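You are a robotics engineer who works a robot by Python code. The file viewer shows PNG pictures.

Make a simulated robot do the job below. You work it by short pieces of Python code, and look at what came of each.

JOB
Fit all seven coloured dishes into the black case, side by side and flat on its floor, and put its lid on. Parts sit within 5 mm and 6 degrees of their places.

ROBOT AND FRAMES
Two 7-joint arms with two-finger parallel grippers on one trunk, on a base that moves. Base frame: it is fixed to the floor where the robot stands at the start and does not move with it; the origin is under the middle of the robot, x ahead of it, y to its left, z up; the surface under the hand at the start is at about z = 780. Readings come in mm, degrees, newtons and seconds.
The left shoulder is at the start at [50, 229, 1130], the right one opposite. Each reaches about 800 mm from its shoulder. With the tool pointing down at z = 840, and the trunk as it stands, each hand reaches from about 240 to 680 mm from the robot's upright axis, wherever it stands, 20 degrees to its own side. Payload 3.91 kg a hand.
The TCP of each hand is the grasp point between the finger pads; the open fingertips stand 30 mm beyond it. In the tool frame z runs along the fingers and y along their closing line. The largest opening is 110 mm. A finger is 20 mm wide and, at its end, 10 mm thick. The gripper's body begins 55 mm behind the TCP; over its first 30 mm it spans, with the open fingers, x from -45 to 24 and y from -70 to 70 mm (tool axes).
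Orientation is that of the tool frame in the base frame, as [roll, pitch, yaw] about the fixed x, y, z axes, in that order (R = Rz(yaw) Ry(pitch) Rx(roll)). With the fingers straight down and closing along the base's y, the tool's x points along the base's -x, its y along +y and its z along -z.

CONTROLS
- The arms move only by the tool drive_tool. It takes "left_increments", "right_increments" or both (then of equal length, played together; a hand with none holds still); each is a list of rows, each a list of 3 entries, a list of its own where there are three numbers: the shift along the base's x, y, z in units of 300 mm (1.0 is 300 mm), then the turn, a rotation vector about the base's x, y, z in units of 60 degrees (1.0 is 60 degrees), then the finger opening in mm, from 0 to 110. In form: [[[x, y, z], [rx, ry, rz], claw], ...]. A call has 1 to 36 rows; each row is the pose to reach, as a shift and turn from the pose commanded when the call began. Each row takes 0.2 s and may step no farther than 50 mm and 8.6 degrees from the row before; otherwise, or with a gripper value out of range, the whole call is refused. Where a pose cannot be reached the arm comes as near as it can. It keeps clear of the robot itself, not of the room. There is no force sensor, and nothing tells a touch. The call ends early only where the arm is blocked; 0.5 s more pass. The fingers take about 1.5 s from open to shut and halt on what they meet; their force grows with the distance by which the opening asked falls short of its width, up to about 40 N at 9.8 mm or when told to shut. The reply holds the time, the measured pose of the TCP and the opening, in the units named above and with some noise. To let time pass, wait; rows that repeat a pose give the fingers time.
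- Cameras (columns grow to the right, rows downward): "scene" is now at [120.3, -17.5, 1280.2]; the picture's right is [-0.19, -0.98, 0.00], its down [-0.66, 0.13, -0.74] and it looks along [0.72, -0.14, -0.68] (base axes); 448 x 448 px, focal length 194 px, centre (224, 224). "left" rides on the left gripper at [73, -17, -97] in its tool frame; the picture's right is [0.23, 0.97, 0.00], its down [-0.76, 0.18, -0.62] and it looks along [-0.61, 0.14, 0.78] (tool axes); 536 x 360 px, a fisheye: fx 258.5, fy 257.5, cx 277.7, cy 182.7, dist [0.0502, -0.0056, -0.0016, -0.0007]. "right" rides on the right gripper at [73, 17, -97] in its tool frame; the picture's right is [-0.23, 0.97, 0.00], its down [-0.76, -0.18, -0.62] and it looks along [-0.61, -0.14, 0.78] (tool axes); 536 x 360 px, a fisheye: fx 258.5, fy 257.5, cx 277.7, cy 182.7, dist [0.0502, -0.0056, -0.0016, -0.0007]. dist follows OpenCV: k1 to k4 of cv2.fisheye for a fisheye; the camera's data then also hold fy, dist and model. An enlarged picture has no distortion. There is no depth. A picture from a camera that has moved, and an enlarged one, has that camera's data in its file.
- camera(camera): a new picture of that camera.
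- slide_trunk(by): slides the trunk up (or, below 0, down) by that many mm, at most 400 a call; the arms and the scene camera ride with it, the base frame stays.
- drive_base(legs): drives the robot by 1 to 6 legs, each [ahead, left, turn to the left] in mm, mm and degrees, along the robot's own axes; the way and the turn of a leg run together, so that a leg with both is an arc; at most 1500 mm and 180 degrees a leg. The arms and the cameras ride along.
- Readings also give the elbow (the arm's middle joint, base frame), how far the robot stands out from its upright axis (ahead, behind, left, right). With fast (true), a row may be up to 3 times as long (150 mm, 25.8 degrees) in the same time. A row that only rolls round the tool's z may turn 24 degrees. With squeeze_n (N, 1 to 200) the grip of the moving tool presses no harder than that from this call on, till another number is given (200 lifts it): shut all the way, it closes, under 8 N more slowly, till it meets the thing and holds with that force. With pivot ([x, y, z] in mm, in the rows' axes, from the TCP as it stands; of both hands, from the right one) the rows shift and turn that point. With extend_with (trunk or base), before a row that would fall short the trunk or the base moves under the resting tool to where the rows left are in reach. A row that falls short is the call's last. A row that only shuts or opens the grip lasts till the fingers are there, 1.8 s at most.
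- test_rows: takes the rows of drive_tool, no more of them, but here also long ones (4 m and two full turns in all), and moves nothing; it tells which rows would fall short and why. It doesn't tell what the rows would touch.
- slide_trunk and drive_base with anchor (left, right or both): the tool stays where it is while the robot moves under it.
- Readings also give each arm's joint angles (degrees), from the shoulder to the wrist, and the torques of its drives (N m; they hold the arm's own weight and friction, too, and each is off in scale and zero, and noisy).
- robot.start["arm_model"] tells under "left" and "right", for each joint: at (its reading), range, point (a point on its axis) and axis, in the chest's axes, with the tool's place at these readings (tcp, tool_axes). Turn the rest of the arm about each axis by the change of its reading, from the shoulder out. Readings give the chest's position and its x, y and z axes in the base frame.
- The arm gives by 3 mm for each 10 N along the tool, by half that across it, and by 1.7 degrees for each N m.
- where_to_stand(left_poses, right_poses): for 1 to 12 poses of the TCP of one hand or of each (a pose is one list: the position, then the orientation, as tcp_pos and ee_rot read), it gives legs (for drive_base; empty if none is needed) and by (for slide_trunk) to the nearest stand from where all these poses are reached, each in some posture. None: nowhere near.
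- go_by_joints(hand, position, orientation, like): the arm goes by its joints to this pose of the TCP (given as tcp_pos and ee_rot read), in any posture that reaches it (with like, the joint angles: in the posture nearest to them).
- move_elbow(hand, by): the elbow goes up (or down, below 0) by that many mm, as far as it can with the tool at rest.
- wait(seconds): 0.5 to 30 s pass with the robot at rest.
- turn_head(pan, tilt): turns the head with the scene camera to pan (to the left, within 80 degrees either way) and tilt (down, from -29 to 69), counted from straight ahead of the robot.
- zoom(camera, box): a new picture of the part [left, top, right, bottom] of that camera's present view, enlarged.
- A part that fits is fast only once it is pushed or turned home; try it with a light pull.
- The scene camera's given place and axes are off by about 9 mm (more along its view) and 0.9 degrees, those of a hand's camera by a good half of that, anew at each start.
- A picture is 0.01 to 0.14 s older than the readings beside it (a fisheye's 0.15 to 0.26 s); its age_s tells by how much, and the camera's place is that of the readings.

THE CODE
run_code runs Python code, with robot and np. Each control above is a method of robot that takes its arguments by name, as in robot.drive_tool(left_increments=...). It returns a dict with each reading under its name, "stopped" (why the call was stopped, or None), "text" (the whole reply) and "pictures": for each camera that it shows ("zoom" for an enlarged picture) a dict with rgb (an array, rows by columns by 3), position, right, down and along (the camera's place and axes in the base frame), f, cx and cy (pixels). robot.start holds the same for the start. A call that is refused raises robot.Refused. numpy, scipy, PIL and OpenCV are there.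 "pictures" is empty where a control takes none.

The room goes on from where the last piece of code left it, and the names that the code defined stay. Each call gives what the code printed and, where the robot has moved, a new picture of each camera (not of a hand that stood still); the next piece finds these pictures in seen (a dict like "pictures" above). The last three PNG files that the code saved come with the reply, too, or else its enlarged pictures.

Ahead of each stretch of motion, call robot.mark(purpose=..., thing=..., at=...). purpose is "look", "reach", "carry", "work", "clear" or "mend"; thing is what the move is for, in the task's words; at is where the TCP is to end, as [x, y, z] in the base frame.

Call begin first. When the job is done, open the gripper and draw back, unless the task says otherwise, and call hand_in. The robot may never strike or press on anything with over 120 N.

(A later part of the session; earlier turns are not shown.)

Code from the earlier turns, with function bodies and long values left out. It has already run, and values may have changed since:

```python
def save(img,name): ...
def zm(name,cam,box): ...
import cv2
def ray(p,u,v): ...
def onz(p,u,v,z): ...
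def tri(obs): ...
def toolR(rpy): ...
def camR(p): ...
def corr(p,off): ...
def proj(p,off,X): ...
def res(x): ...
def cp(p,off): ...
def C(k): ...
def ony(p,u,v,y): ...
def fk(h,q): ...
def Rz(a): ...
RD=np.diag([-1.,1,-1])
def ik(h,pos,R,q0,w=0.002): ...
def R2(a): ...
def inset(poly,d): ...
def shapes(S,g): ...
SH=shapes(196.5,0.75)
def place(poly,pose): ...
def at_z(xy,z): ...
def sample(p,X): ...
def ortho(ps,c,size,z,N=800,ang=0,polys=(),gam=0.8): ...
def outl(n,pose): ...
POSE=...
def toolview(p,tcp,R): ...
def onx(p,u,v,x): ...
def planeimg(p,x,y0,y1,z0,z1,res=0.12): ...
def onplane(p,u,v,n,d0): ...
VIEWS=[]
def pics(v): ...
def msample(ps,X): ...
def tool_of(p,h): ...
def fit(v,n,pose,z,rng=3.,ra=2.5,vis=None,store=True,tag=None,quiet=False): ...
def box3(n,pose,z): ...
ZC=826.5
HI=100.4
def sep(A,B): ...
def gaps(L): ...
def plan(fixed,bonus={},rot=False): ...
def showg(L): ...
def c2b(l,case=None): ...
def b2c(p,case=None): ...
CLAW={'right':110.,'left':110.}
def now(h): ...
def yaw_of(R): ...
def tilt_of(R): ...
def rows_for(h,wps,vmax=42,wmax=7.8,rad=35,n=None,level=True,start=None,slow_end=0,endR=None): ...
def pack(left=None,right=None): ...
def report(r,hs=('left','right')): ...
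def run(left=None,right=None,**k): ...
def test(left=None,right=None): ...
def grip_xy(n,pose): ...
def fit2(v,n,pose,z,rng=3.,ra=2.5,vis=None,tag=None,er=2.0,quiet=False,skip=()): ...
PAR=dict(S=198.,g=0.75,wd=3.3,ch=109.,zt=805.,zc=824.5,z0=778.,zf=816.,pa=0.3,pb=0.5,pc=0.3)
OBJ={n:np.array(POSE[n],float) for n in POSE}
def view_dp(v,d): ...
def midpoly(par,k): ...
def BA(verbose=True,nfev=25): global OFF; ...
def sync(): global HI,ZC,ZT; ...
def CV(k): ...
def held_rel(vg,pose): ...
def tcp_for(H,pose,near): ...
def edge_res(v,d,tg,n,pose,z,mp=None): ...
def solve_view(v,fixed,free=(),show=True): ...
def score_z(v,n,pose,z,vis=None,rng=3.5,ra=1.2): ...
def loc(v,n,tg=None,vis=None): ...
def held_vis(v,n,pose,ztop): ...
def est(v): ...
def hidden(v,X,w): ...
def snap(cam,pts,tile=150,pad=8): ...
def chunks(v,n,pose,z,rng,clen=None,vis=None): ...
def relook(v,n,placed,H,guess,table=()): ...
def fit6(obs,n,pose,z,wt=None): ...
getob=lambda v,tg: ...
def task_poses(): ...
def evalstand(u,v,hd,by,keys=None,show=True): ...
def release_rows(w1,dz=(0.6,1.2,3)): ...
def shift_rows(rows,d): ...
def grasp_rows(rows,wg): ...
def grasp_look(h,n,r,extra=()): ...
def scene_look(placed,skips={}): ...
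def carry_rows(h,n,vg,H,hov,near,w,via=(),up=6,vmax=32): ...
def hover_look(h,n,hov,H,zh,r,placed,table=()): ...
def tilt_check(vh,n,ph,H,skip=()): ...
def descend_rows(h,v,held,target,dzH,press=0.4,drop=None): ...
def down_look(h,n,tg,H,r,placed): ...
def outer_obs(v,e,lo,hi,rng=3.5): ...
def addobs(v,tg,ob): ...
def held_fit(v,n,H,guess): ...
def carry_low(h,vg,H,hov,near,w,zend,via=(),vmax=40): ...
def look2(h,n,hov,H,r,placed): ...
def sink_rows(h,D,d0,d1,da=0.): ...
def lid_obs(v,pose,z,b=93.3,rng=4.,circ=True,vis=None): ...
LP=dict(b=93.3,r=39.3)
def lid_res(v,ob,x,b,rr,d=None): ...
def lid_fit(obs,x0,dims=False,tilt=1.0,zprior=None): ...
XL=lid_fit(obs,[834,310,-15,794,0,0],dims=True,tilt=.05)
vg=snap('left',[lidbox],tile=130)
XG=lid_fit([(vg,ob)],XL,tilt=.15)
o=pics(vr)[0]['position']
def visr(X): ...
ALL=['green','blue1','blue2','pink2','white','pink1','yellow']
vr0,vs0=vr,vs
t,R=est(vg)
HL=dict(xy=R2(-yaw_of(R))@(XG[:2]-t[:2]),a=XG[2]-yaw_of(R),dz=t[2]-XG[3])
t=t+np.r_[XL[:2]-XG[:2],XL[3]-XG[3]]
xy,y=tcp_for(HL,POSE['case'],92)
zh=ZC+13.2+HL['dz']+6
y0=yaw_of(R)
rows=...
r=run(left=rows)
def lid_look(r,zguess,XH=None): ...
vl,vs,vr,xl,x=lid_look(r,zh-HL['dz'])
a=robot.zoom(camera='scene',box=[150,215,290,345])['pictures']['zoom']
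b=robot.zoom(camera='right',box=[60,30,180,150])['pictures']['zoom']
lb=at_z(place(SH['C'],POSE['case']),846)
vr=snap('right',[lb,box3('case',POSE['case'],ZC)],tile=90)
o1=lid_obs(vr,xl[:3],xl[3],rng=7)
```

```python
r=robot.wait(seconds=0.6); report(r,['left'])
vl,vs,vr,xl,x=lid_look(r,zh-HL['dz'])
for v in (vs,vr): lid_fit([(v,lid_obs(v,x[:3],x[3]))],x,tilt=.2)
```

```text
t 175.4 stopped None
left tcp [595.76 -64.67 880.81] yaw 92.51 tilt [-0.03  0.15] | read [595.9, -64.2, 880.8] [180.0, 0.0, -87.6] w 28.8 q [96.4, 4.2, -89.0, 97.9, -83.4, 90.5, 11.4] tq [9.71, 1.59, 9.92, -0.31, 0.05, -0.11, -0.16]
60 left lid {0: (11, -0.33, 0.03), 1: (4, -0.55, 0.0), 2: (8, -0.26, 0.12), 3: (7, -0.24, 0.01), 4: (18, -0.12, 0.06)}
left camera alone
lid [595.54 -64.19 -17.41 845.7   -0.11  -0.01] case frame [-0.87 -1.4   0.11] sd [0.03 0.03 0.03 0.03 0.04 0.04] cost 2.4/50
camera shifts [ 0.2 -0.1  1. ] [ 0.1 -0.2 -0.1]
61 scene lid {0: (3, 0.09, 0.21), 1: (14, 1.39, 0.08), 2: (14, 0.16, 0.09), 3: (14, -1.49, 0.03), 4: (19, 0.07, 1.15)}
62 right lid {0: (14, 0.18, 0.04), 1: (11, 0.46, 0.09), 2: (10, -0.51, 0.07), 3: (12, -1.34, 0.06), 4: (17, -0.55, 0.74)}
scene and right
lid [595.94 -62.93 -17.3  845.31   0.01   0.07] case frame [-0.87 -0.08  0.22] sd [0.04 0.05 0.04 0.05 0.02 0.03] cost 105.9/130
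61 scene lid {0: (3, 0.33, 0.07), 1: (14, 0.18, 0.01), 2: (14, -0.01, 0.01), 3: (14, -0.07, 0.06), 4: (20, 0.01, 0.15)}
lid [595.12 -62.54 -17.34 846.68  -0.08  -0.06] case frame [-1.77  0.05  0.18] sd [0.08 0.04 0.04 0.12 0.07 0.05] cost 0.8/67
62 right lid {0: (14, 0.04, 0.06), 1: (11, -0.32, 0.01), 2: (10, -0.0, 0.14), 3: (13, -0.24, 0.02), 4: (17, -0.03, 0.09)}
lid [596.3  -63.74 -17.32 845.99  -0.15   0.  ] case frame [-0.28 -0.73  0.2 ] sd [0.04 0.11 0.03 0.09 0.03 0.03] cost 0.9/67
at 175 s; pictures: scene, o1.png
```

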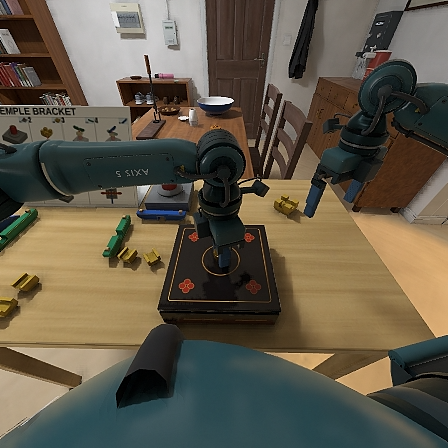

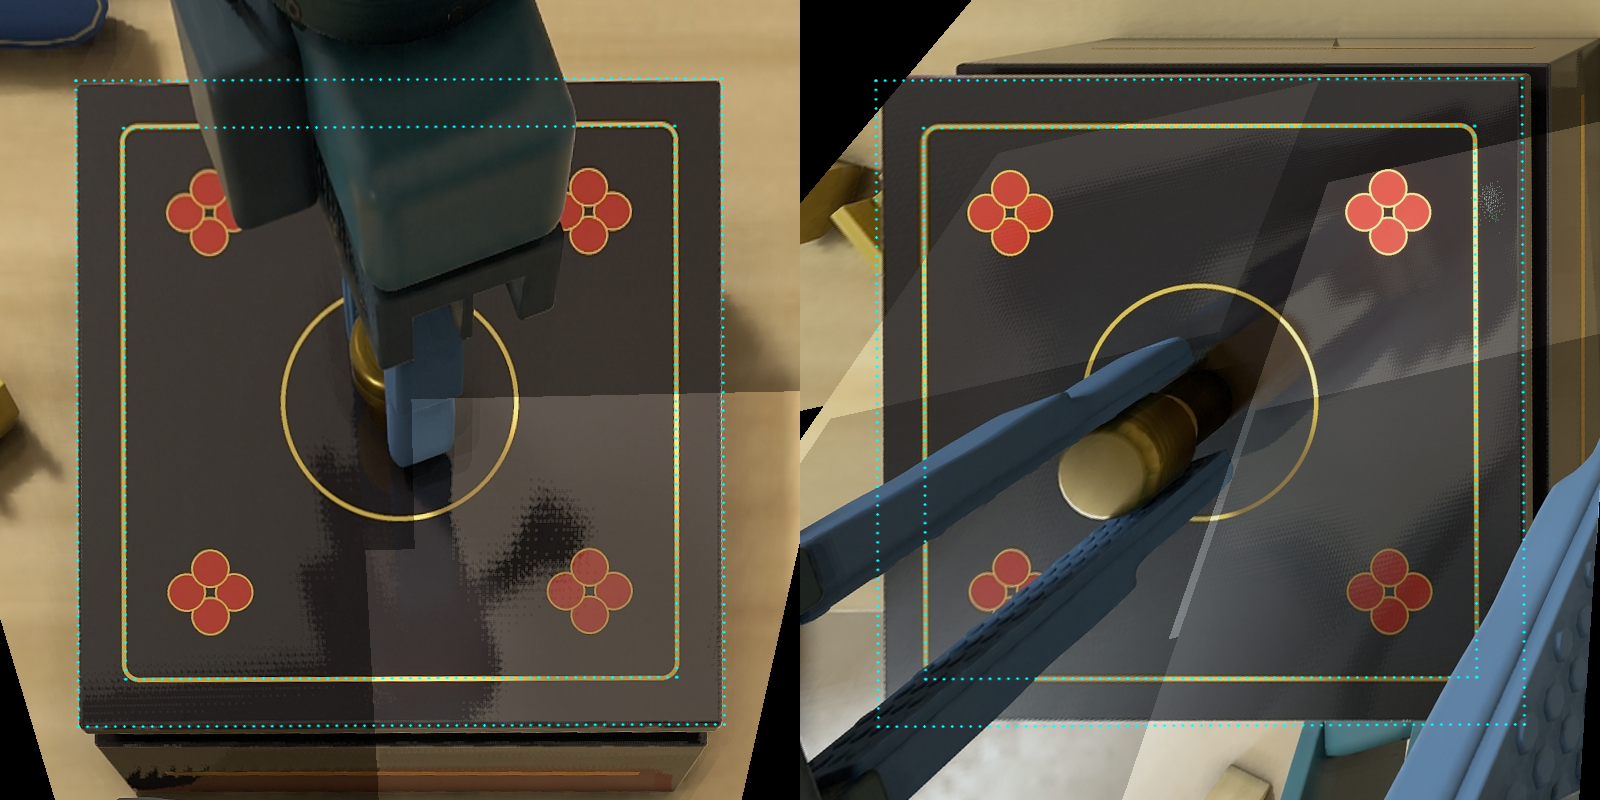

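```python
dxy=R2(POSE['case'][2])@np.array([0.7,0.1])
rows=[[[dxy[0]/300,dxy[1]/300,-d/300],[0,0,-0.2/60],15.] for d in (0.5,2,4.5,7.5,10.5,12.5,13.8,13.8,13.8)]
robot.mark(purpose='carry',thing='lid',at=[597.,-63.5,868.])
r=run(left=rows)
vl,vs,vr,xl,x=lid_look(r,833)
for v in (vs,vr): lid_fit([(v,lid_obs(v,x[:3],x[3]))],x,tilt=.2)
a=robot.zoom(camera='scene',box=[150,215,290,345])['pictures']['zoom'];b=robot.zoom(camera='right',box=[60,30,180,150])['pictures']['zoom']
save(np.hstack([cv2.resize(a['rgb'],(700,700),interpolation=cv2.INTER_CUBIC),cv2.resize(b['rgb'],(700,700),interpolation=cv2.INTER_CUBIC)]),'o2.png')
```

```text
t 177.3 stopped None
left tcp [597.34 -64.48 869.9 ] yaw 92.52 tilt [-0.09  0.04] | read [597.4, -64.5, 870.0] [-179.9, 0.0, -87.6] w 28.8 q [95.4, 4.1, -89.9, 97.8, -84.5, 89.6, 11.2] tq [7.84, 0.52, 7.14, -0.16, -0.04, -0.38, -0.14]
63 left lid {0: (11, -0.22, 0.01), 1: (4, -0.29, 0.02), 2: (8, -0.45, 0.05), 3: (7, -0.32, 0.01), 4: (18, -0.11, 0.05)}
left camera alone
lid [597.18 -64.   -17.4  834.79  -0.02  -0.06] case frame [ 0.64 -0.72  0.11] sd [0.03 0.03 0.03 0.03 0.04 0.04] cost 2.2/50
camera shifts [-0.3  0.1  1.1] [-1.4 -0.3  0. ]
64 scene lid {0: (3, -0.25, 0.04), 1: (14, 0.92, 0.05), 2: (14, 0.46, 0.03), 3: (14, -0.81, 0.03), 4: (20, 0.32, 0.69)}
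65 right lid {0: (14, -1.59, 0.11), 1: (10, -0.45, 0.11), 2: (11, 1.52, 0.02), 3: (13, 0.19, 0.14), 4: (18, -0.64, 1.14)}
scene and right
lid [596.03 -63.37 -17.43 834.74   0.18   0.34] case frame [-0.66 -0.46  0.09] sd [0.05 0.05 0.04 0.05 0.04 0.03] cost 262.3/133
64 scene lid {0: (3, 1.11, 0.06), 1: (14, 0.68, 0.07), 2: (14, -0.85, 0.05), 3: (14, -0.55, 0.05), 4: (20, -0.24, 0.75)}
lid [596.1  -62.8  -17.36 836.17   0.02  -0.04] case frame [-0.76  0.1   0.16] sd [0.08 0.04 0.04 0.12 0.07 0.05] cost 0.8/67
65 right lid {0: (14, -0.31, 0.13), 1: (11, -0.65, 0.14), 2: (10, 0.29, 0.03), 3: (13, 0.42, 0.16), 4: (17, 0.2, 0.41)}
lid [595.89 -64.58 -17.25 835.43  -0.08   0.01] case frame [-0.42 -1.67  0.27] sd [0.04 0.11 0.03 0.1  0.03 0.04] cost 1.5/67
at 177 s; pictures: scene, left, o1.png, o2.png
```

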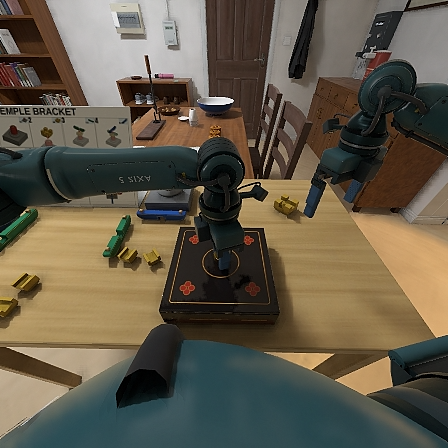

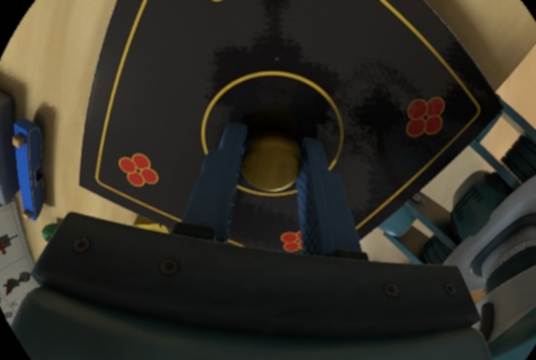

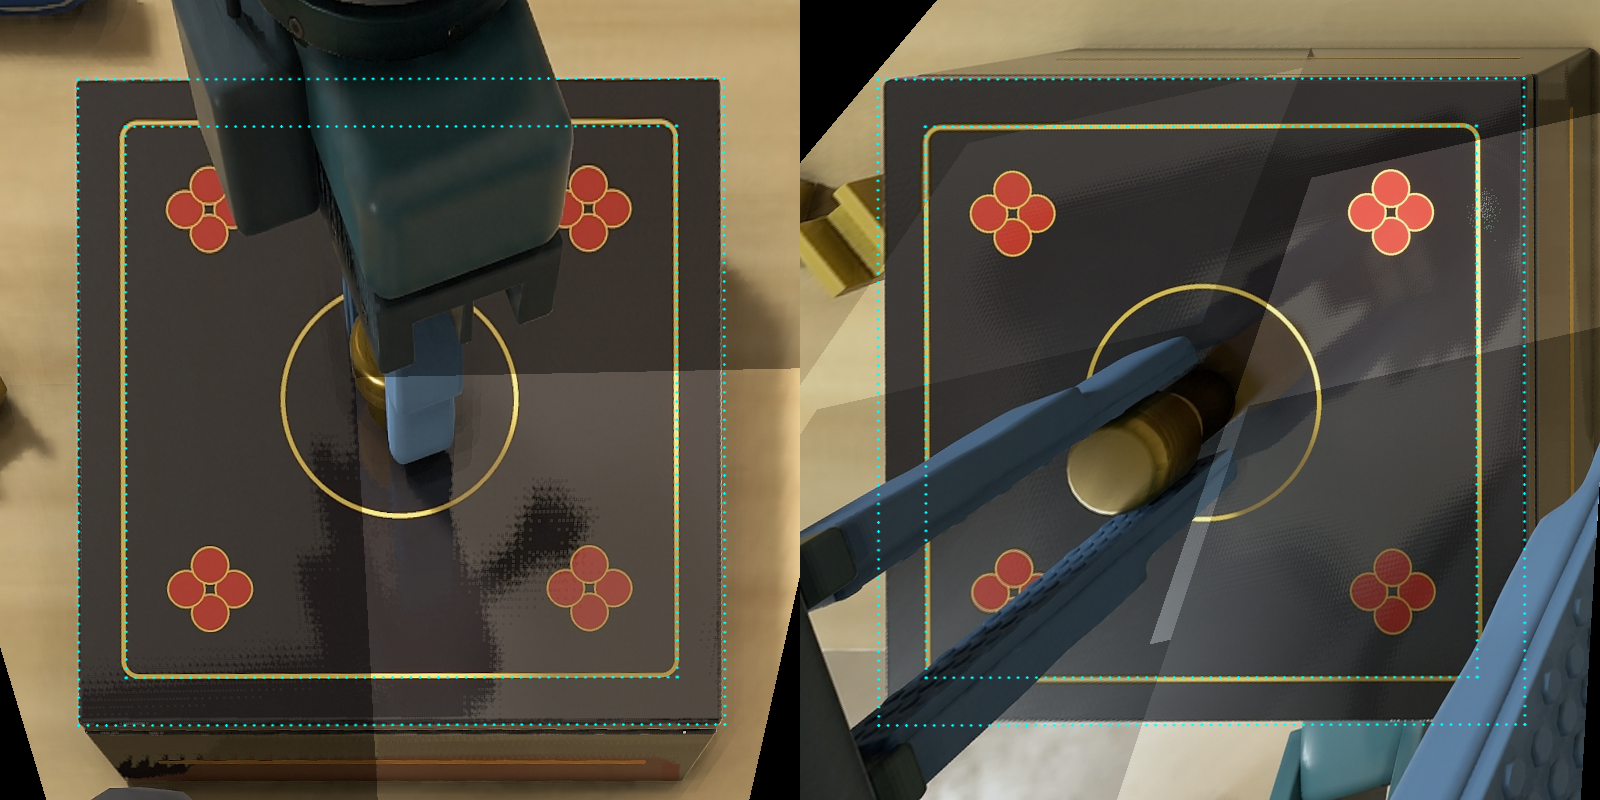

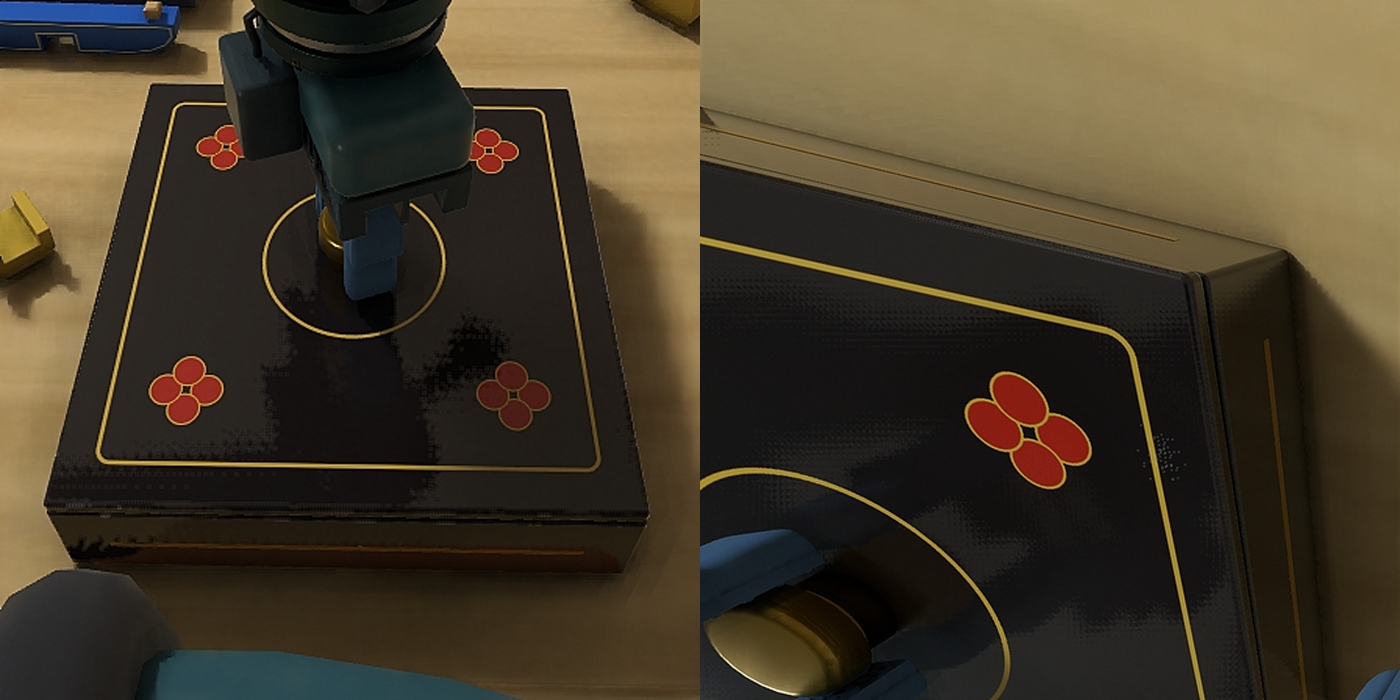

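```python
def sideview(v,e,z0=812,z1=852,half=118,res=.15,off=0):
    nn=R2(POSE['case'][2]+90*e)@[1,0];t=R2(POSE['case'][2]+90*e)@[0,1]
    S_,Zz=np.meshgrid(np.arange(-half,half,res),np.arange(z1,z0,-res));c,ok=msample(pics(v),np.c_[POSE['case'][:2]+nn*(PAR['ch']+off)+S_.ravel()[:,None]*t,Zz.ravel()])
    im=np.ascontiguousarray((255*(c.reshape(*S_.shape,3)/255)**.5).astype(np.uint8))
    for z in range(815,z1,5): cv2.line(im,(0,int((z1-z)/res)),(25,int((z1-z)/res)),(0,255,255));cv2.putText(im,str(z),(28,int((z1-z)/res)+4),0,.45,(0,255,255))
    return im
save(np.vstack([sideview(VIEWS[61],2),sideview(vs,2),sideview(VIEWS[62],3),sideview(vr,3)]),'o1.png')
save(np.vstack([sideview(VIEWS[62],0),sideview(vr,0)]),'o2.png')
```

```text
at 177 s; pictures: o1.png, o2.png
```

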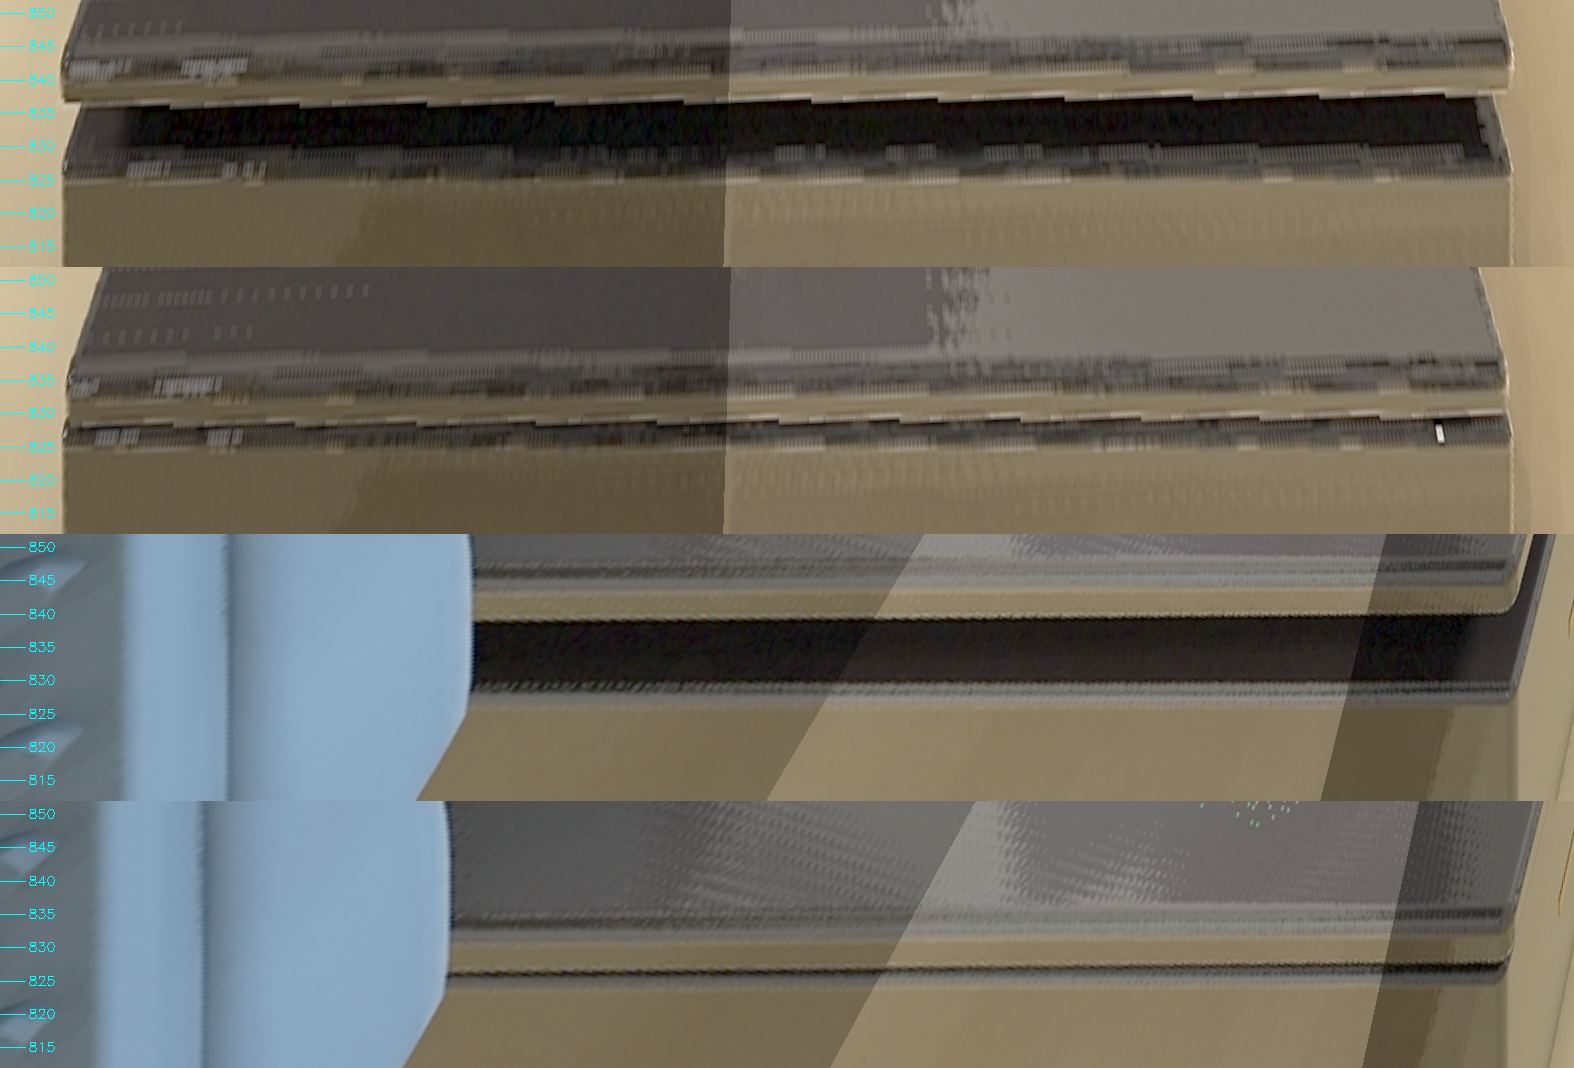

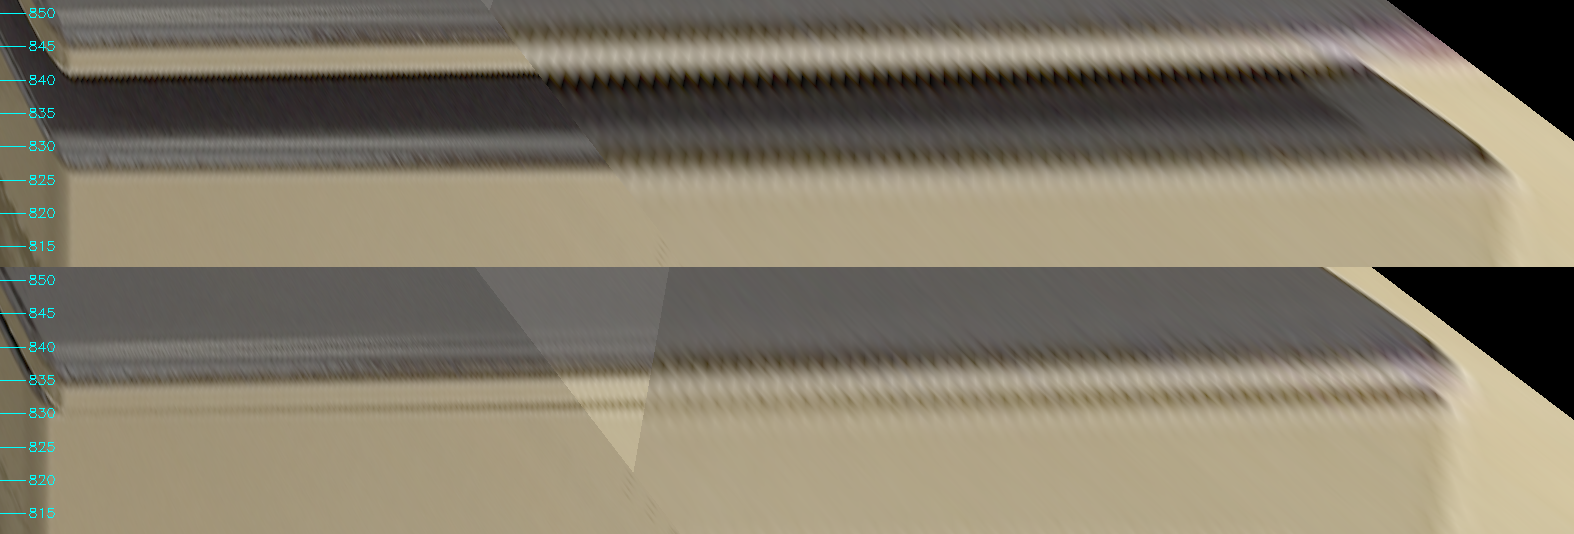

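```python
robot.mark(purpose='work',thing='lid',at=[597.,-64.,869.])
r=robot.drive_tool(left_increments=[[[0,0,-d/300],[0,0,0],15.] for d in (2,4,4)])
print('pressed',r['left_tcp_pos'],r['left_joint torques'],r['stopped'])
robot.mark(purpose='clear',thing='lid',at=[560.,200.,960.])
t=np.array([597.2,-64.3,869.9]);R=Rz(92.5)@RD;CLAW['left']=52.
lr=[[[0,0,4/300],[0,0,0],15.],[[0,0,6.2/300],[0,0,0],15.],[[0,0,6.5/300],[0,0,0],52.],[[0,0,7.5/300],[0,0,0],52.],[[0,0,9/300],[0,0,0],52.]]
lr+=shift_rows(rows_for('left',[[*t[:2],935,92.5,80],[560,200,960,80,110]],level=False,start=(t+[0,0,2],R),rad=25,vmax=34),[0,0,9])
lr+=[lr[-1]]*2
r=run(left=lr)
lb=at_z(place(SH['C'],POSE['case']),835)
vs=snap('scene',[lb,box3('case',POSE['case'],ZC)],tile=75,pad=3);vs['d']=vs0['d'].copy();vs['dp']=vs0['dp'].copy()
vr=snap('right',[lb,box3('case',POSE['case'],ZC)],tile=90);vr['w']=110;vr['d']=vr0['d'].copy();vr['dp']=vr0['dp'].copy()
g0=np.r_[POSE['case'],835,0,0]
for v in (vs,vr): lid_fit([(v,lid_obs(v,g0[:3],835))],g0,tilt=1)
save(np.vstack([sideview(vs,2),sideview(vr,3),sideview(vr,0)]),'o1.png')
a=robot.zoom(camera='scene',box=[150,215,290,345])['pictures']['zoom'];b=robot.zoom(camera='scene',box=[0,160,200,350])['pictures']['zoom']
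save(np.hstack([cv2.resize(a['rgb'],(700,700),interpolation=cv2.INTER_CUBIC),cv2.resize(b['rgb'],(700,700),interpolation=cv2.INTER_CUBIC)]),'o2.png')
```

```text
pressed [597.4, -64.4, 870.0] [5.88, -0.45, 4.03, 0.05, -0.17, -0.54, -0.11] None
t 182.3 stopped None
left tcp [558.29 199.47 958.99] yaw 79.62 tilt [ 0.   -0.16] | read [558.7, 199.4, 959.8] [-179.8, -0.2, -100.4] w 109.1 q [100.6, 55.8, -73.9, 133.7, -68.3, 103.2, -14.1] tq [6.46, -1.7, 6.08, -1.51, 0.07, -0.06, -0.1]
66 scene lid {0: (14, 0.27, 0.12), 1: (14, 0.14, 0.15), 2: (14, -0.14, 0.13), 3: (14, -0.17, 0.12), 4: (24, 0.02, 0.16)}
lid [596.21 -62.82 -17.35 836.15   0.03  -0.06] case frame [-0.65  0.11  0.16] sd [0.08 0.04 0.04 0.12 0.07 0.04] cost 1.0/82
67 right lid {0: (14, -0.78, 0.2), 1: (14, -1.49, 0.2), 2: (14, 0.52, 0.13), 3: (13, 1.01, 0.2), 4: (20, 0.28, 1.03)}
lid [596.   -64.66 -17.27 835.48  -0.07  -0.  ] case frame [-0.3  -1.7   0.25] sd [0.04 0.1  0.03 0.09 0.03 0.03] cost 1.0/77
at 182 s; pictures: scene, left, o1.png, o2.png
```

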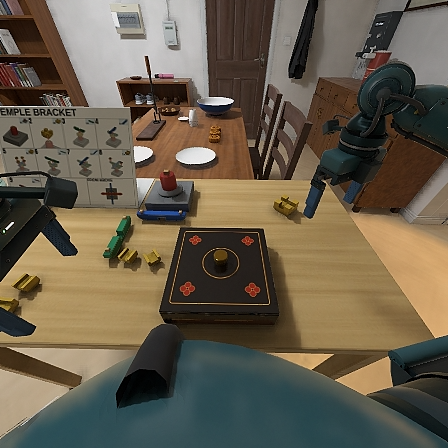

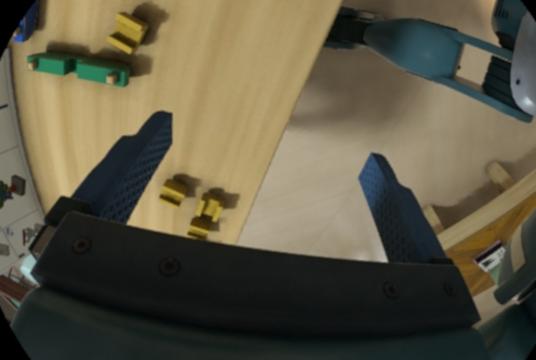

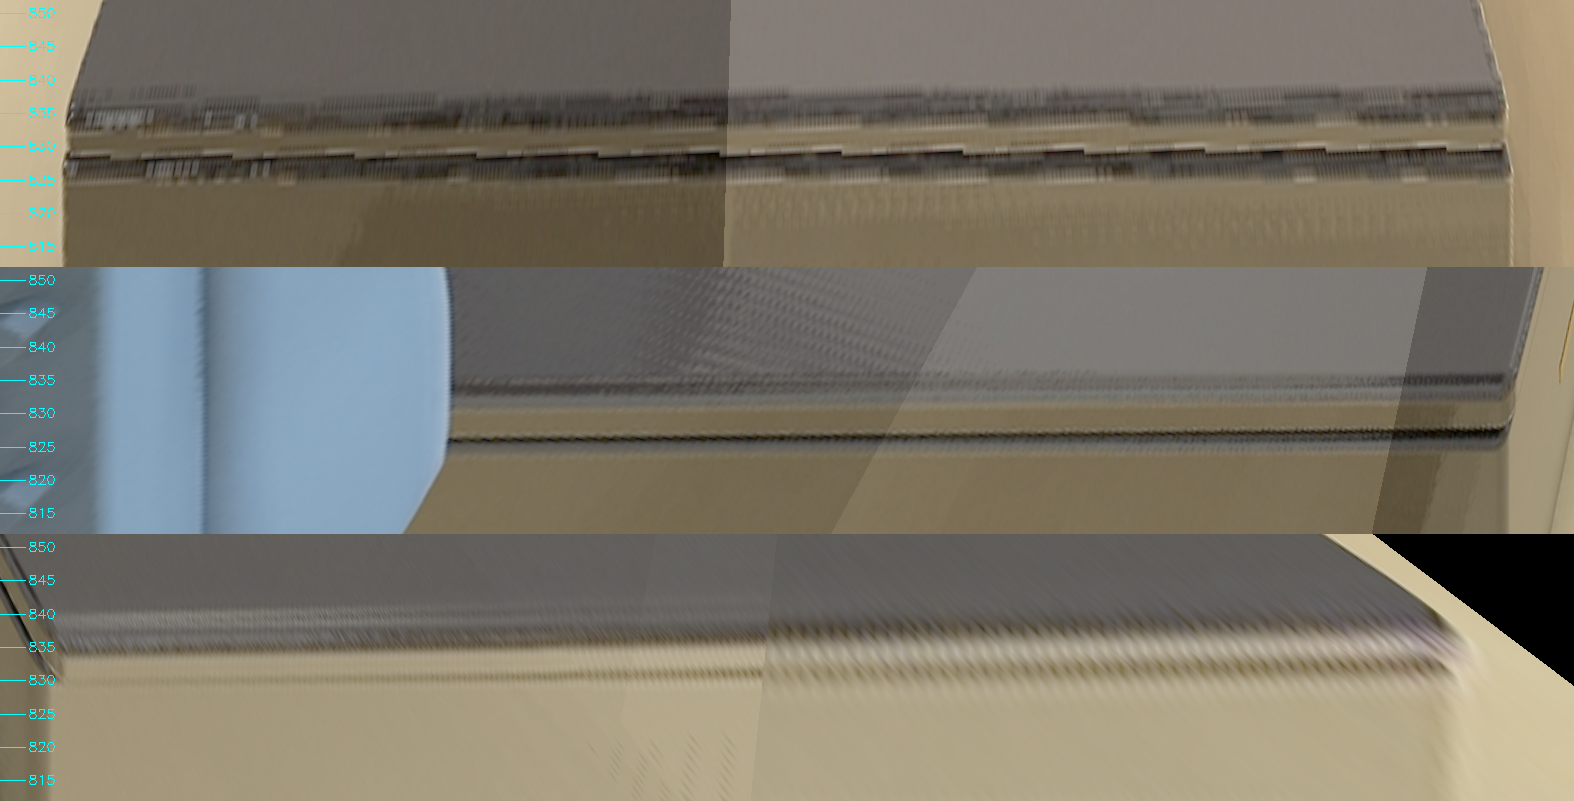

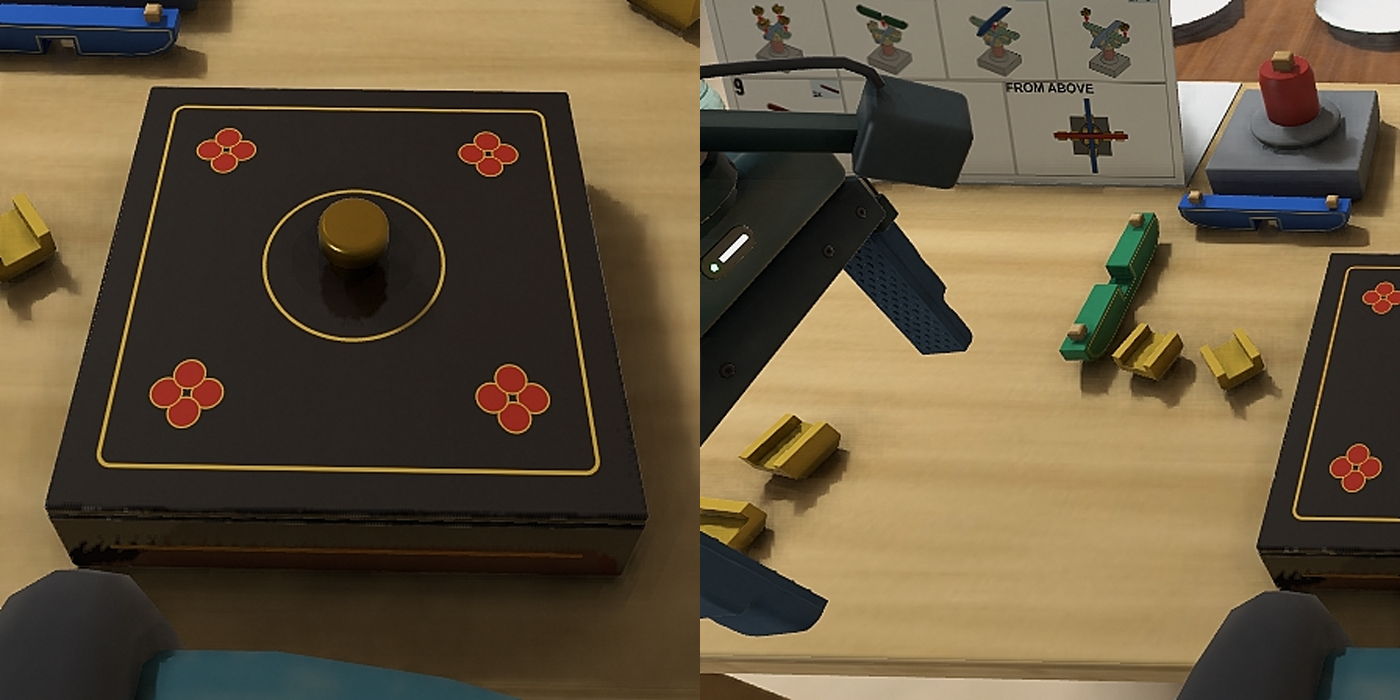

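Request:
hand_in()

```text
Handed in.
```

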